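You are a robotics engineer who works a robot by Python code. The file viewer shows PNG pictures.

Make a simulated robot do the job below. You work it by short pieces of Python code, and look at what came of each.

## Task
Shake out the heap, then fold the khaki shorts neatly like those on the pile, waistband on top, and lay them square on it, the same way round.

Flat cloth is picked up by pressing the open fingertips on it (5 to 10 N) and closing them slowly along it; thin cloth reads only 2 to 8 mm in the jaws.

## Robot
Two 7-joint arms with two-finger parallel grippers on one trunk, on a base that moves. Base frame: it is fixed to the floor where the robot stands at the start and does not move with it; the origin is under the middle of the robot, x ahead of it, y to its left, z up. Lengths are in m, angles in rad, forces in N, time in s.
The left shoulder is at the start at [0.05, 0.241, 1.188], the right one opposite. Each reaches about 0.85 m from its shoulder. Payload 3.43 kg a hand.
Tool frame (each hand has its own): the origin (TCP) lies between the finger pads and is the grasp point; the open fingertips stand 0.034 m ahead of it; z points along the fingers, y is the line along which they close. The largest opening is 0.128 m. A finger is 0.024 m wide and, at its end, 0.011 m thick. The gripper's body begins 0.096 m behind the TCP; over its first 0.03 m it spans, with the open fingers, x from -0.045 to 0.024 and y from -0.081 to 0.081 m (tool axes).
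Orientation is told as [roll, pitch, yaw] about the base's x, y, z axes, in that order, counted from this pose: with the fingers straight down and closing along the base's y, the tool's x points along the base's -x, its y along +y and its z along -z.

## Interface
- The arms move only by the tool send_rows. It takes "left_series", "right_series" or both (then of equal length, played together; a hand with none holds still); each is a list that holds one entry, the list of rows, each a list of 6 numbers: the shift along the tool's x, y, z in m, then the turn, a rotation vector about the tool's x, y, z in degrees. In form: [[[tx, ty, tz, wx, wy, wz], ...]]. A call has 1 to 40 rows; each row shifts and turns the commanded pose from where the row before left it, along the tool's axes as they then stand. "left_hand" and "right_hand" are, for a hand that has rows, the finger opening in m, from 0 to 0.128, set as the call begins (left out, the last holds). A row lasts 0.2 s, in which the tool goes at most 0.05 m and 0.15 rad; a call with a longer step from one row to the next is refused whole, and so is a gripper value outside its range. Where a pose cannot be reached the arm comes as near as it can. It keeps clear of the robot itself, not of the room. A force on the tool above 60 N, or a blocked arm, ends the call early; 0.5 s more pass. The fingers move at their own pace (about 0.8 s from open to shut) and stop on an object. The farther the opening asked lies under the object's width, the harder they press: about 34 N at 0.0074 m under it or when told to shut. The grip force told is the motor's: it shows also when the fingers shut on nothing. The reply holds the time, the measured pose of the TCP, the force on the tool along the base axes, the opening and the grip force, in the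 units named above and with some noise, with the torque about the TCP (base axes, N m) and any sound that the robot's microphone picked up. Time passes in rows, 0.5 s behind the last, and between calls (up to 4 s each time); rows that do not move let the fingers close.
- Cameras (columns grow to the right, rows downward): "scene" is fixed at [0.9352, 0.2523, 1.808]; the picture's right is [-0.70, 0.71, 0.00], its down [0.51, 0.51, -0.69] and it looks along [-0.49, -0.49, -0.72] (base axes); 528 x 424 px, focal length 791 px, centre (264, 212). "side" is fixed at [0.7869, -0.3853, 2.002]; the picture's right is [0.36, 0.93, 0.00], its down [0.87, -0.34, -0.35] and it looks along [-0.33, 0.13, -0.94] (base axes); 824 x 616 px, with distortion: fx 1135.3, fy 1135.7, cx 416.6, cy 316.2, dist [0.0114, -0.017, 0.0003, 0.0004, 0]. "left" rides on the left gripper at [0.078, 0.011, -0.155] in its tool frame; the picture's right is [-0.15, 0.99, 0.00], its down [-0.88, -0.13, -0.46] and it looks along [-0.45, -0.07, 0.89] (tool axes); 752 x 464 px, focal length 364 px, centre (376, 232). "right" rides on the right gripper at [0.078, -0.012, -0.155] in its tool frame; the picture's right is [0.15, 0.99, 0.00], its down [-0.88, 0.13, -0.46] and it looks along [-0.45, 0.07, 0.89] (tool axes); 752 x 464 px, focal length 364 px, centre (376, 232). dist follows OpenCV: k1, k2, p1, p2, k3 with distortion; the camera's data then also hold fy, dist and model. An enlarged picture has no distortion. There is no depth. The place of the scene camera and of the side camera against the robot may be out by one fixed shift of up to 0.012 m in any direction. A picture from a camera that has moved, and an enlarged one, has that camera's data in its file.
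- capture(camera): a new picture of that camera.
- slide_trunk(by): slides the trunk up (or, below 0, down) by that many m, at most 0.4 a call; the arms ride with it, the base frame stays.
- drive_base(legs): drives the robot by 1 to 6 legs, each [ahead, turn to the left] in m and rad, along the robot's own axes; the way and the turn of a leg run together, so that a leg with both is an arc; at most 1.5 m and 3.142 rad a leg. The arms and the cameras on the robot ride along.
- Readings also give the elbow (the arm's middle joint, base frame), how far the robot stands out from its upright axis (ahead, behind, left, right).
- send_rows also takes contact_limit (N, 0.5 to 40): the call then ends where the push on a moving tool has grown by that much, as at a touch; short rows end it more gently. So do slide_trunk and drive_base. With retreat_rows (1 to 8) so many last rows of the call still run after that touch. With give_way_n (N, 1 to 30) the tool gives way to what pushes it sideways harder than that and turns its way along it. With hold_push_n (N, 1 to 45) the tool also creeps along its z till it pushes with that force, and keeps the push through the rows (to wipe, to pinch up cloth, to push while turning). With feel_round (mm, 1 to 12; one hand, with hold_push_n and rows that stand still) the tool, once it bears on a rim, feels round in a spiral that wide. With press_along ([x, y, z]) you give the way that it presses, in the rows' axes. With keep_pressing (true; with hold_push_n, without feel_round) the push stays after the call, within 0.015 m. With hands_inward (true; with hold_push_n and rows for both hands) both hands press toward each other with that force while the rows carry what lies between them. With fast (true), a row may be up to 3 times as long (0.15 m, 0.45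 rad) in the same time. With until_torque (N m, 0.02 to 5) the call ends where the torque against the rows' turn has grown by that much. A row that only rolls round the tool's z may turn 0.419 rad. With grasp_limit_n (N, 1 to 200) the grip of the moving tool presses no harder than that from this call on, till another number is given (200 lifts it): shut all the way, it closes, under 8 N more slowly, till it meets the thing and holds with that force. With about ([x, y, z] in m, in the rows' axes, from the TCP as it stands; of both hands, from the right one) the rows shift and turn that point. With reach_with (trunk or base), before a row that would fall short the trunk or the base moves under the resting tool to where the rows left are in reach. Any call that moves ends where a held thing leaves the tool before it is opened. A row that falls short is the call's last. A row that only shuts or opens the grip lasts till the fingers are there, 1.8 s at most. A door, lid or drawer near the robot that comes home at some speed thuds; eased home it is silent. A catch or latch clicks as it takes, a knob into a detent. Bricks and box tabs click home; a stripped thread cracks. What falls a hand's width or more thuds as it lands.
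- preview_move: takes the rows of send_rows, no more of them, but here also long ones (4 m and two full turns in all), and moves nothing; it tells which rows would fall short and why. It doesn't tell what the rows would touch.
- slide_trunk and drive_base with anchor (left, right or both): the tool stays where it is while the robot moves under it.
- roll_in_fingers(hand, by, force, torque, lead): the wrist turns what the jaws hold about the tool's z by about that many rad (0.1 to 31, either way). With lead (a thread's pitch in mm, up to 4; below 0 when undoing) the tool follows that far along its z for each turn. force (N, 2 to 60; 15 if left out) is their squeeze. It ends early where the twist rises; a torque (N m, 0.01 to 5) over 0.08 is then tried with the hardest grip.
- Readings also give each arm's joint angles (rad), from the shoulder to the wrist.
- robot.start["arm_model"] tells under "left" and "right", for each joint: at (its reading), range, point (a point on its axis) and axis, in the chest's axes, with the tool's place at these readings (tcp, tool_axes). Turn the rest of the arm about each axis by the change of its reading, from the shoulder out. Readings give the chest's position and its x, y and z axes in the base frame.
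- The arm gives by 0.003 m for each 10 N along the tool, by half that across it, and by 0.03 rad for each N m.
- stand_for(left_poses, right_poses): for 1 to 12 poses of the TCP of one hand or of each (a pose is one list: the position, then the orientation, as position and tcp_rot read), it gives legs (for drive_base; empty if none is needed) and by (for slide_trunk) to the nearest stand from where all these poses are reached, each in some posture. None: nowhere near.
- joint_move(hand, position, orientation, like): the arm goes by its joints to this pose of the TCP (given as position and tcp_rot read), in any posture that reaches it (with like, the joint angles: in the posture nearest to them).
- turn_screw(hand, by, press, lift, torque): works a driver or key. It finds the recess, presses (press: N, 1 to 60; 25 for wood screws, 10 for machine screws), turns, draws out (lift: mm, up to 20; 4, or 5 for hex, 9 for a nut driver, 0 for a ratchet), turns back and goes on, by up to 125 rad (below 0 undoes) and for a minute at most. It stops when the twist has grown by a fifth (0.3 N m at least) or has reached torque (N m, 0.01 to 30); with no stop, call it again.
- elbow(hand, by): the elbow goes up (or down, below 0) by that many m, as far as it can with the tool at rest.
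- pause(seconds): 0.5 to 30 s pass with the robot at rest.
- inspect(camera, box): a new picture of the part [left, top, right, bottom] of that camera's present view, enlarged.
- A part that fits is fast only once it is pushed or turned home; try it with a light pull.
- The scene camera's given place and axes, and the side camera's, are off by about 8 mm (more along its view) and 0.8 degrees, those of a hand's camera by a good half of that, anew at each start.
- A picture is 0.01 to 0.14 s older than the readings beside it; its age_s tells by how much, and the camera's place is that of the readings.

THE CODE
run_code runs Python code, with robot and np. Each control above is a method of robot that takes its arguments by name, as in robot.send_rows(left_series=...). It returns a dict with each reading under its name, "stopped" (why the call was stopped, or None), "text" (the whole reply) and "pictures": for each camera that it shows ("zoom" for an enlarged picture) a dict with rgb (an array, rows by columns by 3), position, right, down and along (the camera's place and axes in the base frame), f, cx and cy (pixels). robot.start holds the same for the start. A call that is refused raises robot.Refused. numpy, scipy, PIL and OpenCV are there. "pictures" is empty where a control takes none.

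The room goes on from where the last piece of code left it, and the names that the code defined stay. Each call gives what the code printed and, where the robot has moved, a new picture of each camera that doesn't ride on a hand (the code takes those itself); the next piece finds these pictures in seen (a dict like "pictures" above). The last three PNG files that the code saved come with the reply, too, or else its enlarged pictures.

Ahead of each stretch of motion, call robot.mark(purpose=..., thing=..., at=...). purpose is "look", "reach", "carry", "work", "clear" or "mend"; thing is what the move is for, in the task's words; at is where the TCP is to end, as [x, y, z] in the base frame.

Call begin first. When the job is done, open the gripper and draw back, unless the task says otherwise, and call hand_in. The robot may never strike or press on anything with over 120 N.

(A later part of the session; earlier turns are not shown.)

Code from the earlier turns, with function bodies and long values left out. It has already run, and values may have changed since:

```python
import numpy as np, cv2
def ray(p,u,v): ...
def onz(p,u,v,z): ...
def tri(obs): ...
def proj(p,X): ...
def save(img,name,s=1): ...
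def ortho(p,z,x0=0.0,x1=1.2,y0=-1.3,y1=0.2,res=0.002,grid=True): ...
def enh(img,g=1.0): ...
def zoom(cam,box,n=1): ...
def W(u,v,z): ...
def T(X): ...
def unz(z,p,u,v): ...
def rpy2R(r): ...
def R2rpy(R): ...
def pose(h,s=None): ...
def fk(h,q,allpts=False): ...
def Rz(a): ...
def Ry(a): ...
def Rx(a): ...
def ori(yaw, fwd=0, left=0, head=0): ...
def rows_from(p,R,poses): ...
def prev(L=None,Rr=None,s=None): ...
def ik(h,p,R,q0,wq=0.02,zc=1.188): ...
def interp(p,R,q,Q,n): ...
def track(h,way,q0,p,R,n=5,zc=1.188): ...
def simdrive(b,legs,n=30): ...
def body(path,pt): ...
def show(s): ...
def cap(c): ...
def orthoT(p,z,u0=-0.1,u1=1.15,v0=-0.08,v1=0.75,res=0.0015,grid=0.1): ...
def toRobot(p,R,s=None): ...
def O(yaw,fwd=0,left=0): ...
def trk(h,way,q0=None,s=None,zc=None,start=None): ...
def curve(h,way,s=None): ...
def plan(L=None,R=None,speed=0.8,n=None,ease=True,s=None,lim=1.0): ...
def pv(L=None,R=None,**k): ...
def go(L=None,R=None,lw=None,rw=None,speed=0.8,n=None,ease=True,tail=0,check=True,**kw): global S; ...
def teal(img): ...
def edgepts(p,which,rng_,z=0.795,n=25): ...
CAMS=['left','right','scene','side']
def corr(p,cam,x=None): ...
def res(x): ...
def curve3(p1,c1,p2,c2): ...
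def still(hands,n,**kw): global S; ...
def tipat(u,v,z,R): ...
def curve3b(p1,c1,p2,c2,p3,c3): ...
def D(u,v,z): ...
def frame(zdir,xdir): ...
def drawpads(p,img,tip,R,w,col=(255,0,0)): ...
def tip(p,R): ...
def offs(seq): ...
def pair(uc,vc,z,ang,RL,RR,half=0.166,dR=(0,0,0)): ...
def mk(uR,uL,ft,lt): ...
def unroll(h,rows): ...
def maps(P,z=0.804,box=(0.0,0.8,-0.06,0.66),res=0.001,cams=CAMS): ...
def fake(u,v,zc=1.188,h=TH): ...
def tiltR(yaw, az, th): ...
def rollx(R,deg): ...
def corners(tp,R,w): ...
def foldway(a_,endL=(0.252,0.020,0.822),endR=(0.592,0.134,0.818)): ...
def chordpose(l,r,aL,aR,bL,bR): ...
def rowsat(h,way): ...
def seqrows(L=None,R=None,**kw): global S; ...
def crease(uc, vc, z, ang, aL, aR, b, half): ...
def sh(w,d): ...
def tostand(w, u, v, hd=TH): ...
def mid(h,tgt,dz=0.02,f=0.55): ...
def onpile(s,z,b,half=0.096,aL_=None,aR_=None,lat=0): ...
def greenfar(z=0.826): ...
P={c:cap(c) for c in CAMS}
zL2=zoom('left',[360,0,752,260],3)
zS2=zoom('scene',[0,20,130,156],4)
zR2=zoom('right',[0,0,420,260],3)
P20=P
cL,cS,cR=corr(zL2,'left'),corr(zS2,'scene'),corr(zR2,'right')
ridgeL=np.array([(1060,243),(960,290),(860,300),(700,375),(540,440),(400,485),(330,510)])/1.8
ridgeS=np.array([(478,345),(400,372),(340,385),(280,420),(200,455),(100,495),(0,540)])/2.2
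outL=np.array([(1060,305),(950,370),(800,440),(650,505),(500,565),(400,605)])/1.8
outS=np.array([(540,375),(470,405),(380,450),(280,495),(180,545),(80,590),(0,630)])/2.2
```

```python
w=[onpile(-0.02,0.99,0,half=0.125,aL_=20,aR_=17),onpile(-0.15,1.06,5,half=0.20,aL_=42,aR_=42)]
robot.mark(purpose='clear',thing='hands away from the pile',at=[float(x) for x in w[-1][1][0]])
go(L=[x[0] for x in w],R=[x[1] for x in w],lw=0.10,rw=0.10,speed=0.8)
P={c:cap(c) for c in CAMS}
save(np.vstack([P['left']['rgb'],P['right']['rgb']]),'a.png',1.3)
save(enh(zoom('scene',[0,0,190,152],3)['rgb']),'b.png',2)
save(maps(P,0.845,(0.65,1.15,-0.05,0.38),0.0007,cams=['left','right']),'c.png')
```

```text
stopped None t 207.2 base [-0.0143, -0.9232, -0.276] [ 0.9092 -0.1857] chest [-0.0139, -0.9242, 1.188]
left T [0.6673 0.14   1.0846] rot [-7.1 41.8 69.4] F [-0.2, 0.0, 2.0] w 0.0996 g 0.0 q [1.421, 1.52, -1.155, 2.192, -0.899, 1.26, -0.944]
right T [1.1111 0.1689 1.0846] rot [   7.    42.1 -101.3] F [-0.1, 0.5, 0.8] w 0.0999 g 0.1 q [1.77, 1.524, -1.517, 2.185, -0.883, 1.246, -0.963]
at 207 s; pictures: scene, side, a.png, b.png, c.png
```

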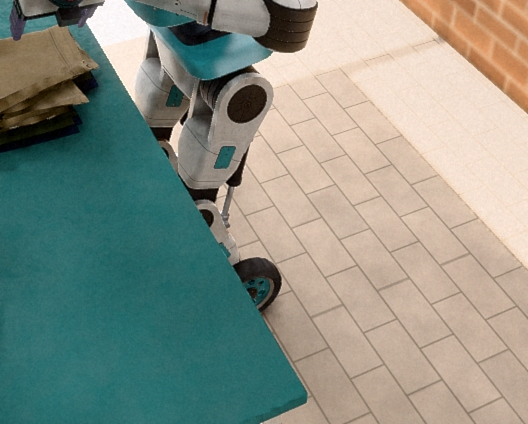

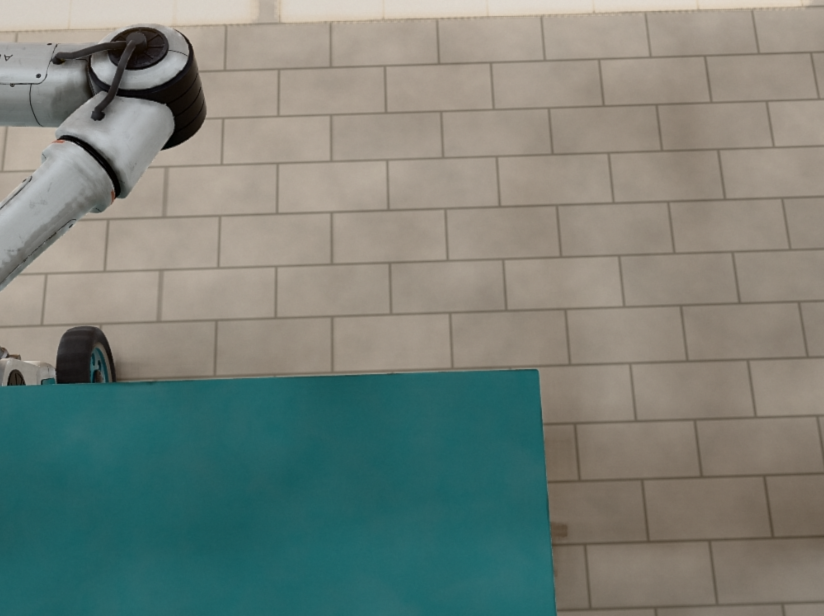

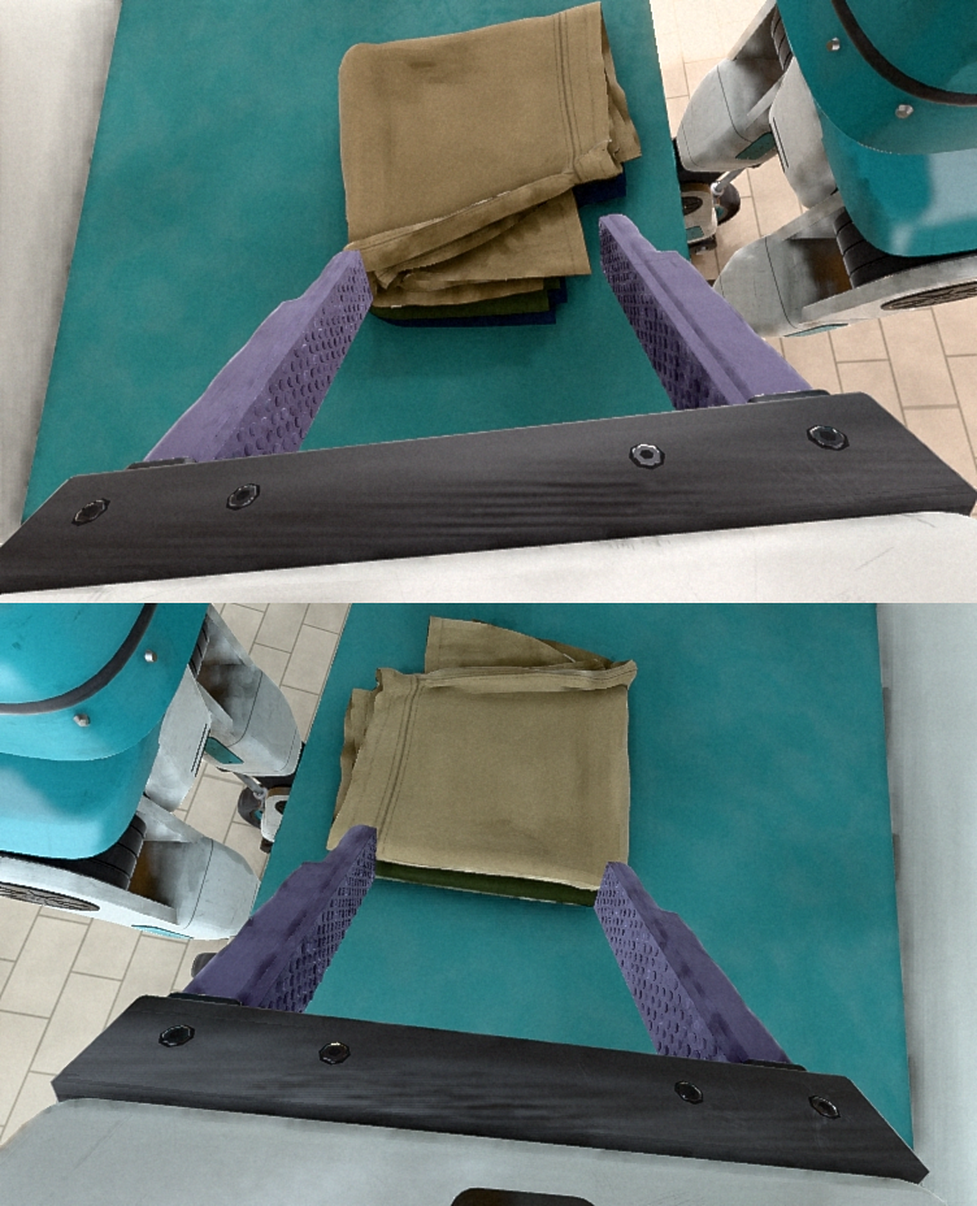

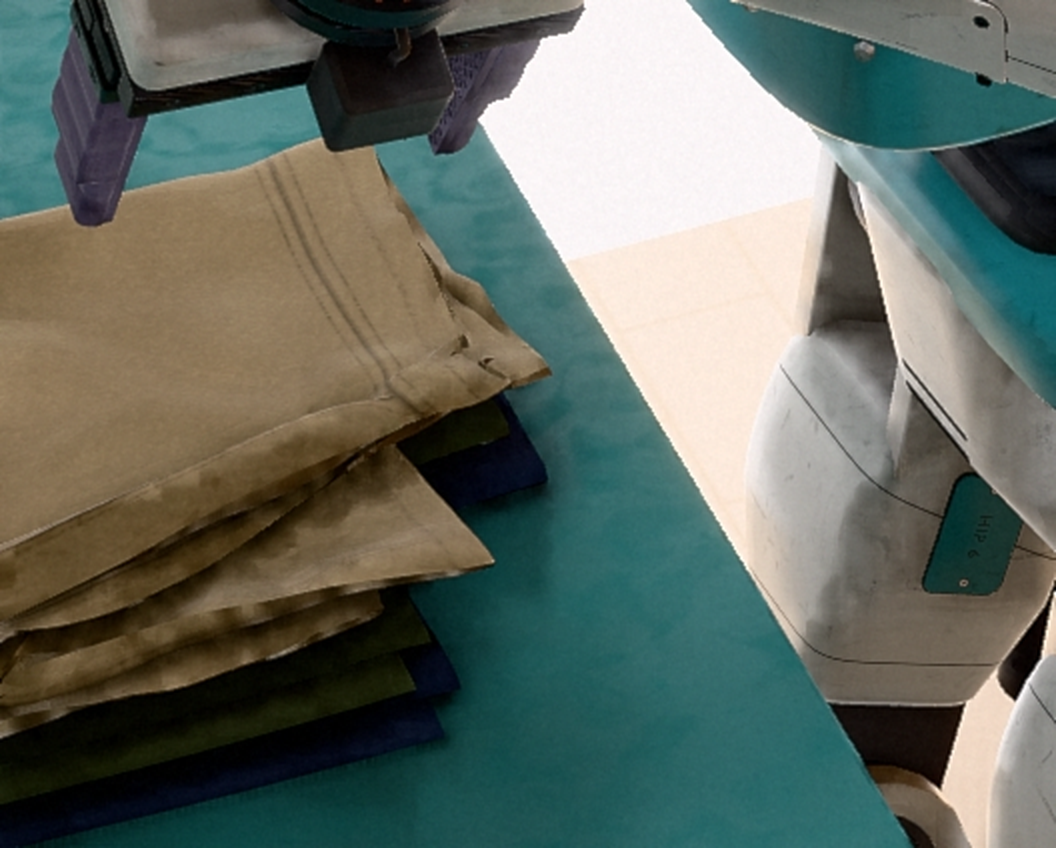

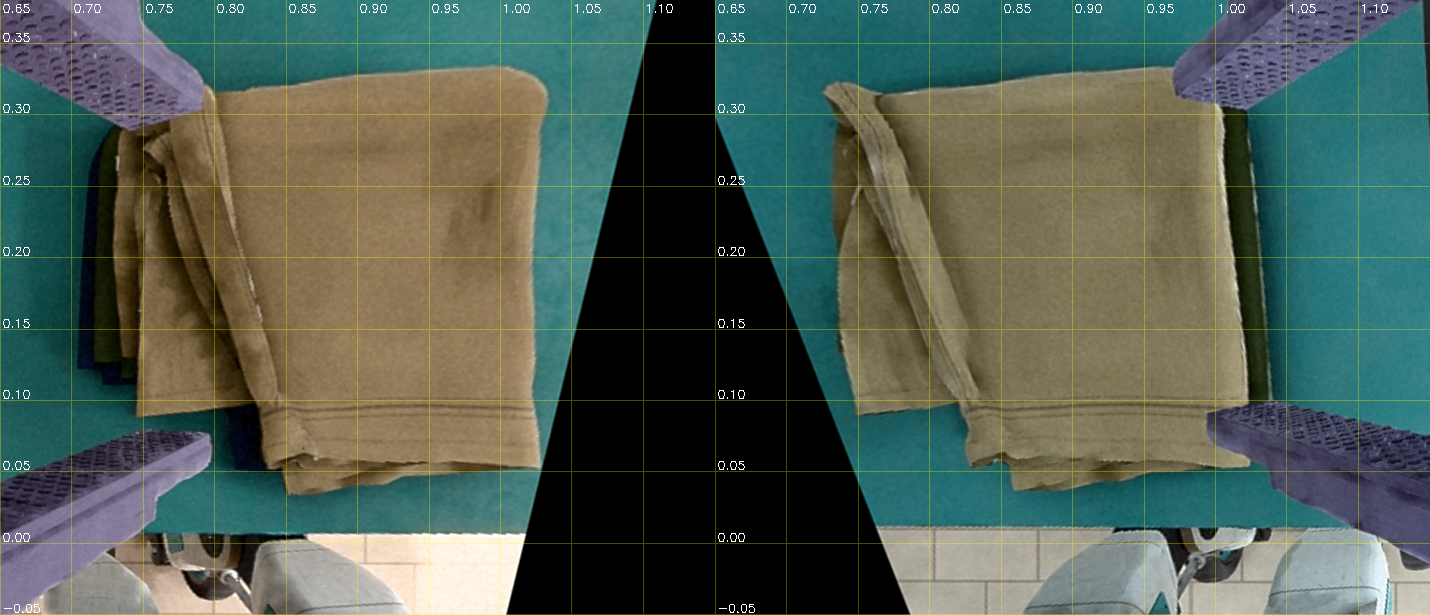

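```python
zL3=zoom('left',[230,0,520,270],4);zR3=zoom('right',[230,0,520,260],4)
save(enh(zL3['rgb']),'a.png',2);save(enh(zR3['rgb']),'b.png',2)
cL3,cR3=corr(zL3,'left'),corr(zR3,'right')
rows=[]
for z in (0.845,0.855,0.865):
    a=orthoT(cL3,z,0.69,1.07,0.0,0.36,0.0007,0.05);b=orthoT(cR3,z,0.69,1.07,0.0,0.36,0.0007,0.05)
    rows.append(np.vstack([enh(a),enh(b)]))
save(np.hstack(rows),'c.png')
```

```text
at 207 s; pictures: a.png, b.png, c.png
```

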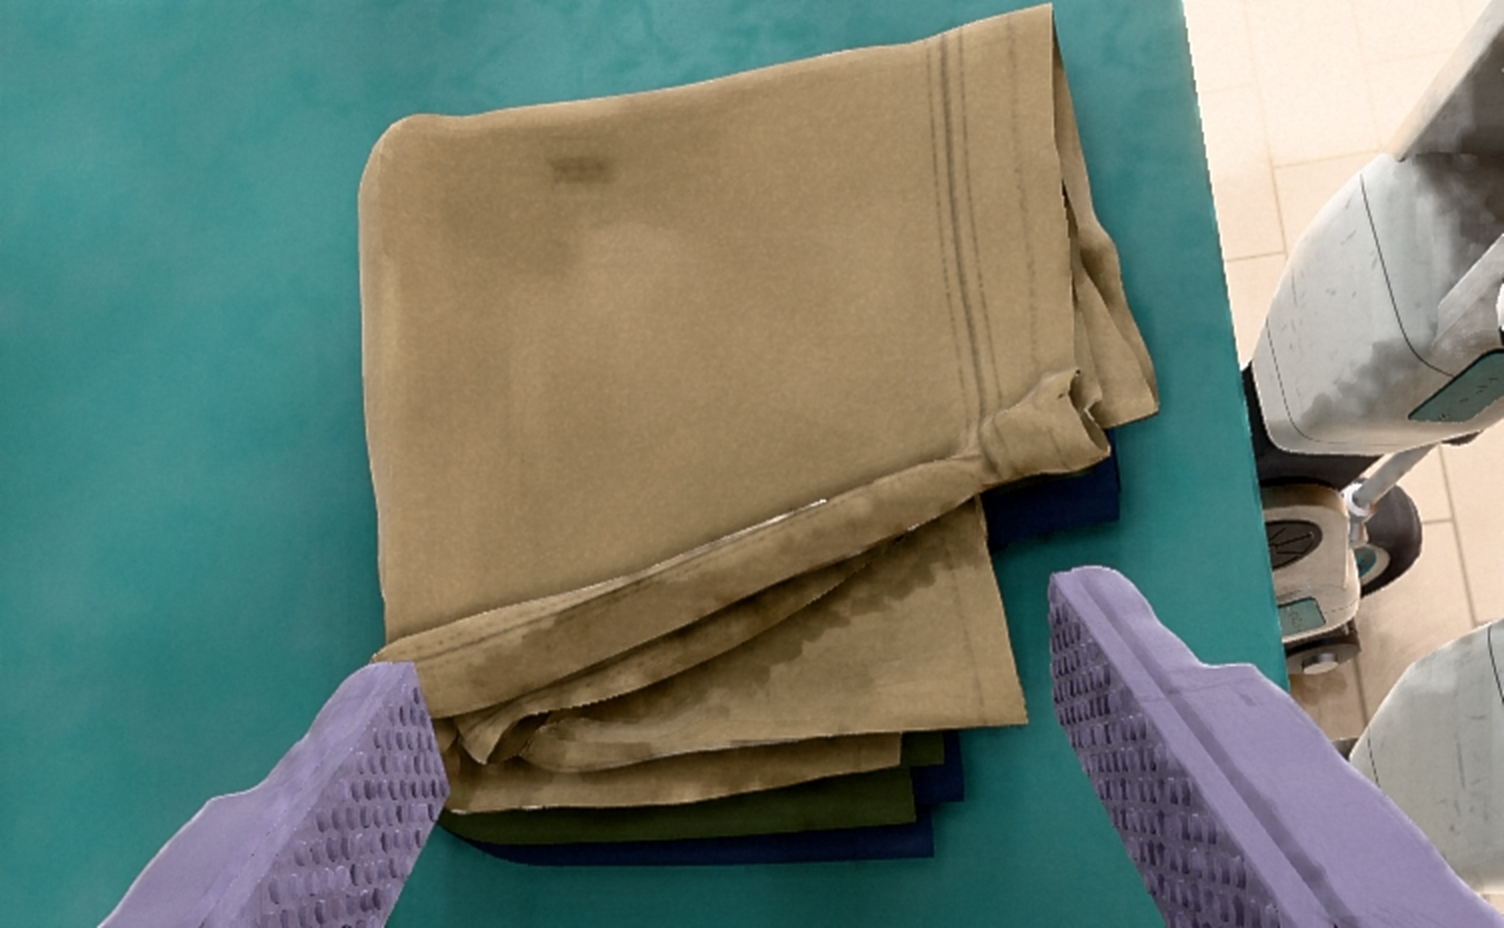

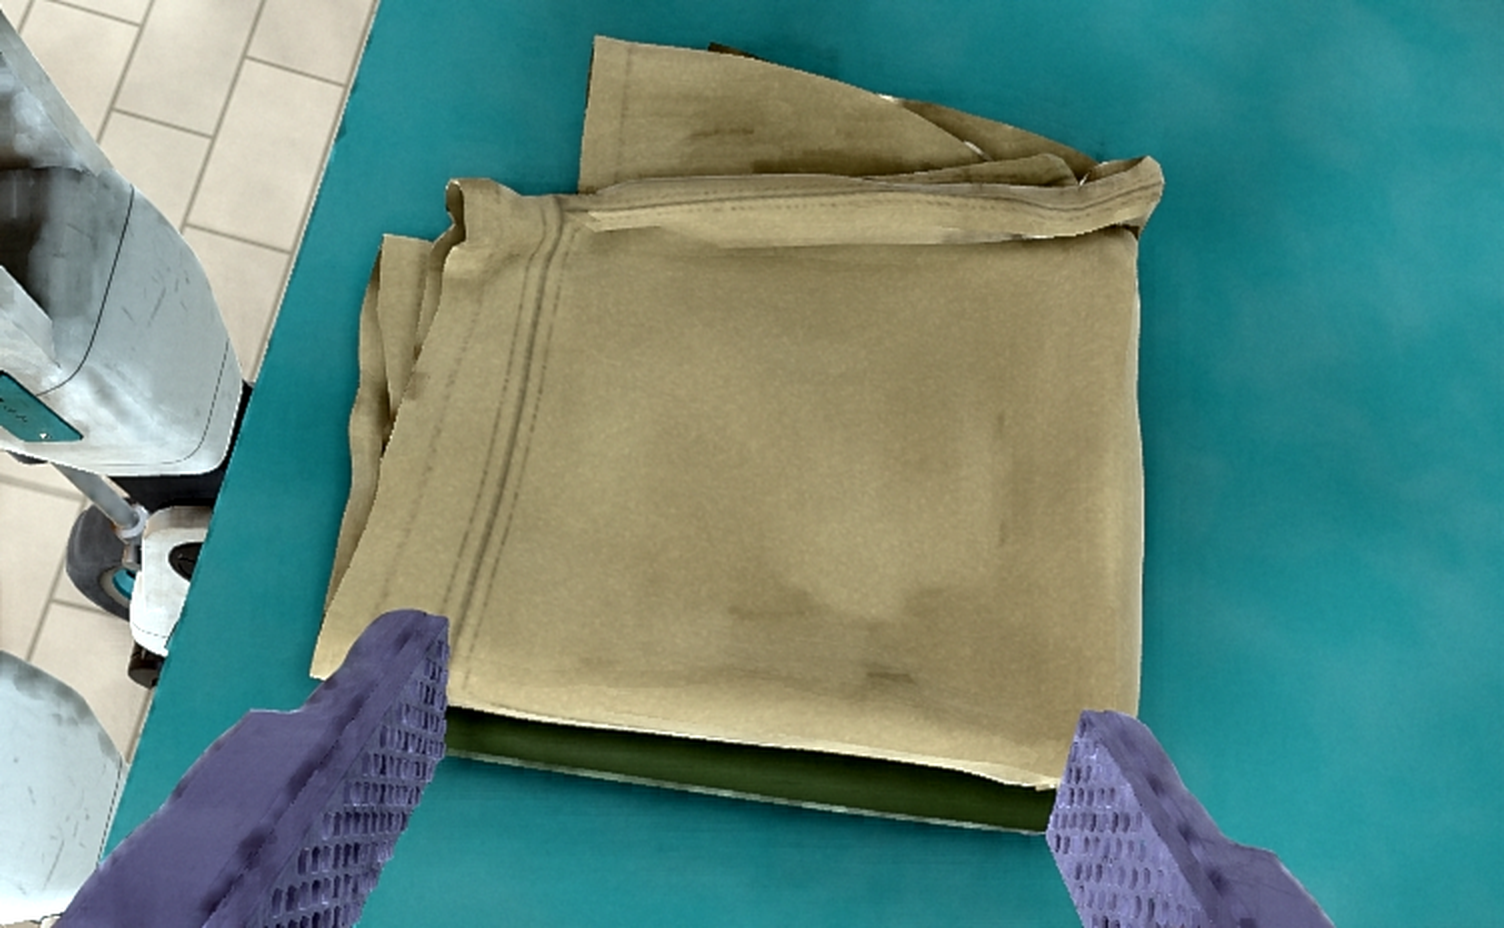

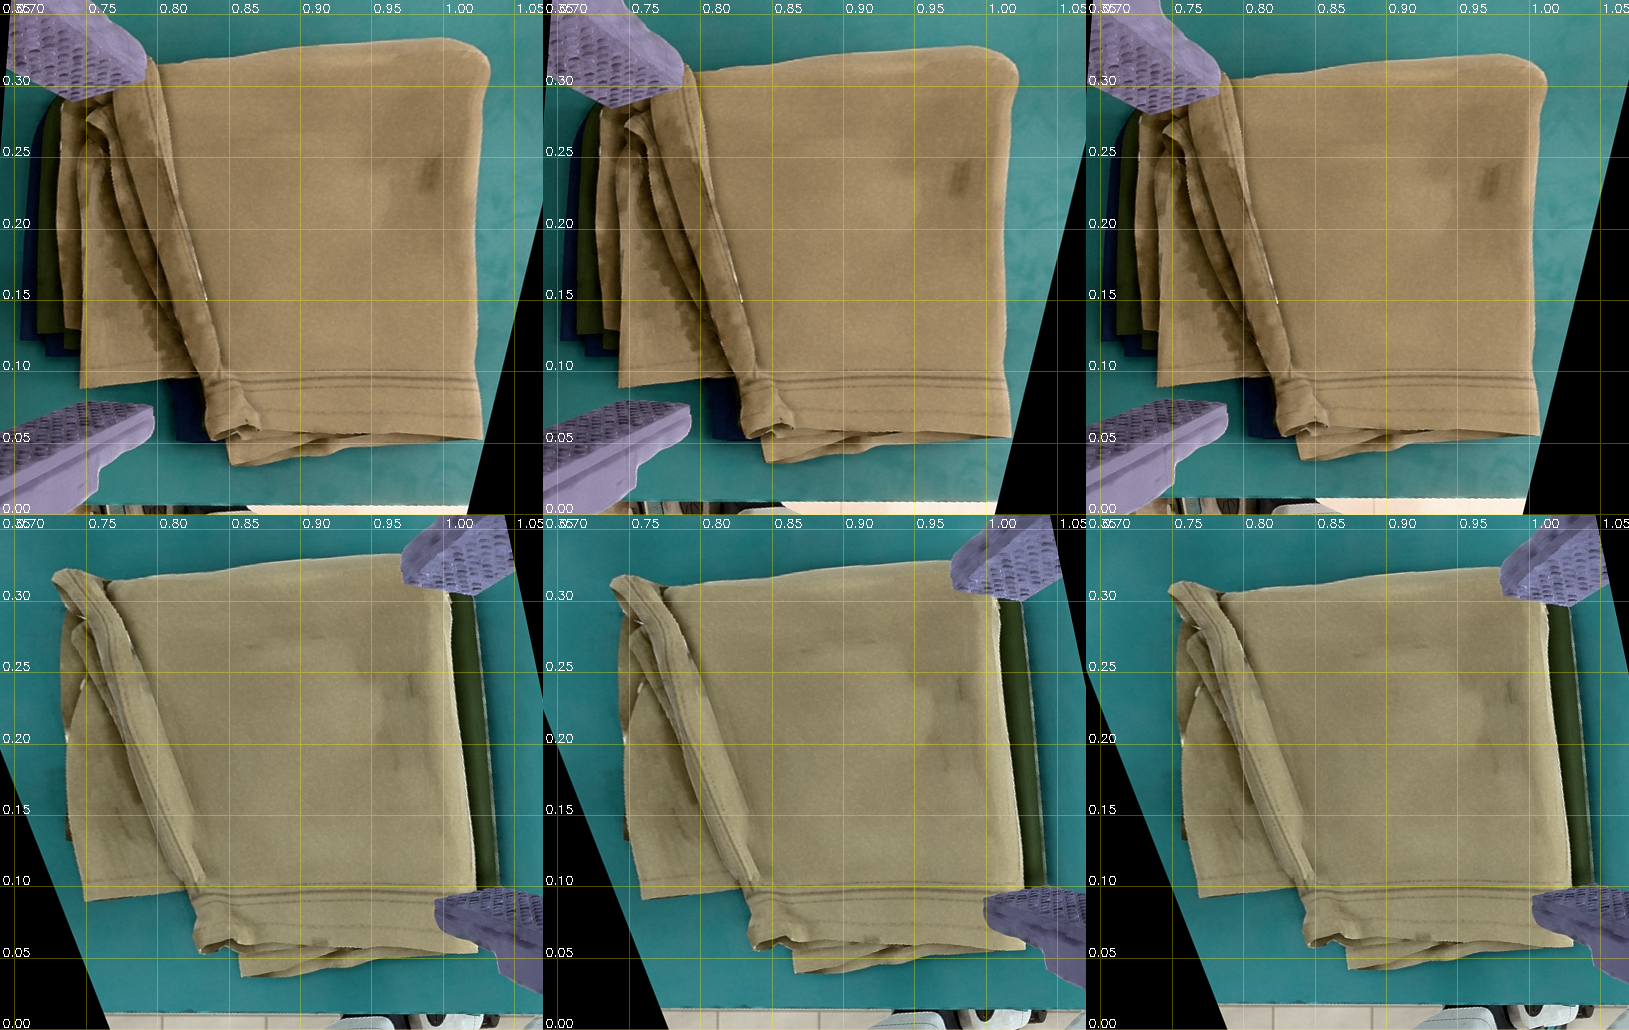

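Request:
hand_in()

```text
Handed in.
```

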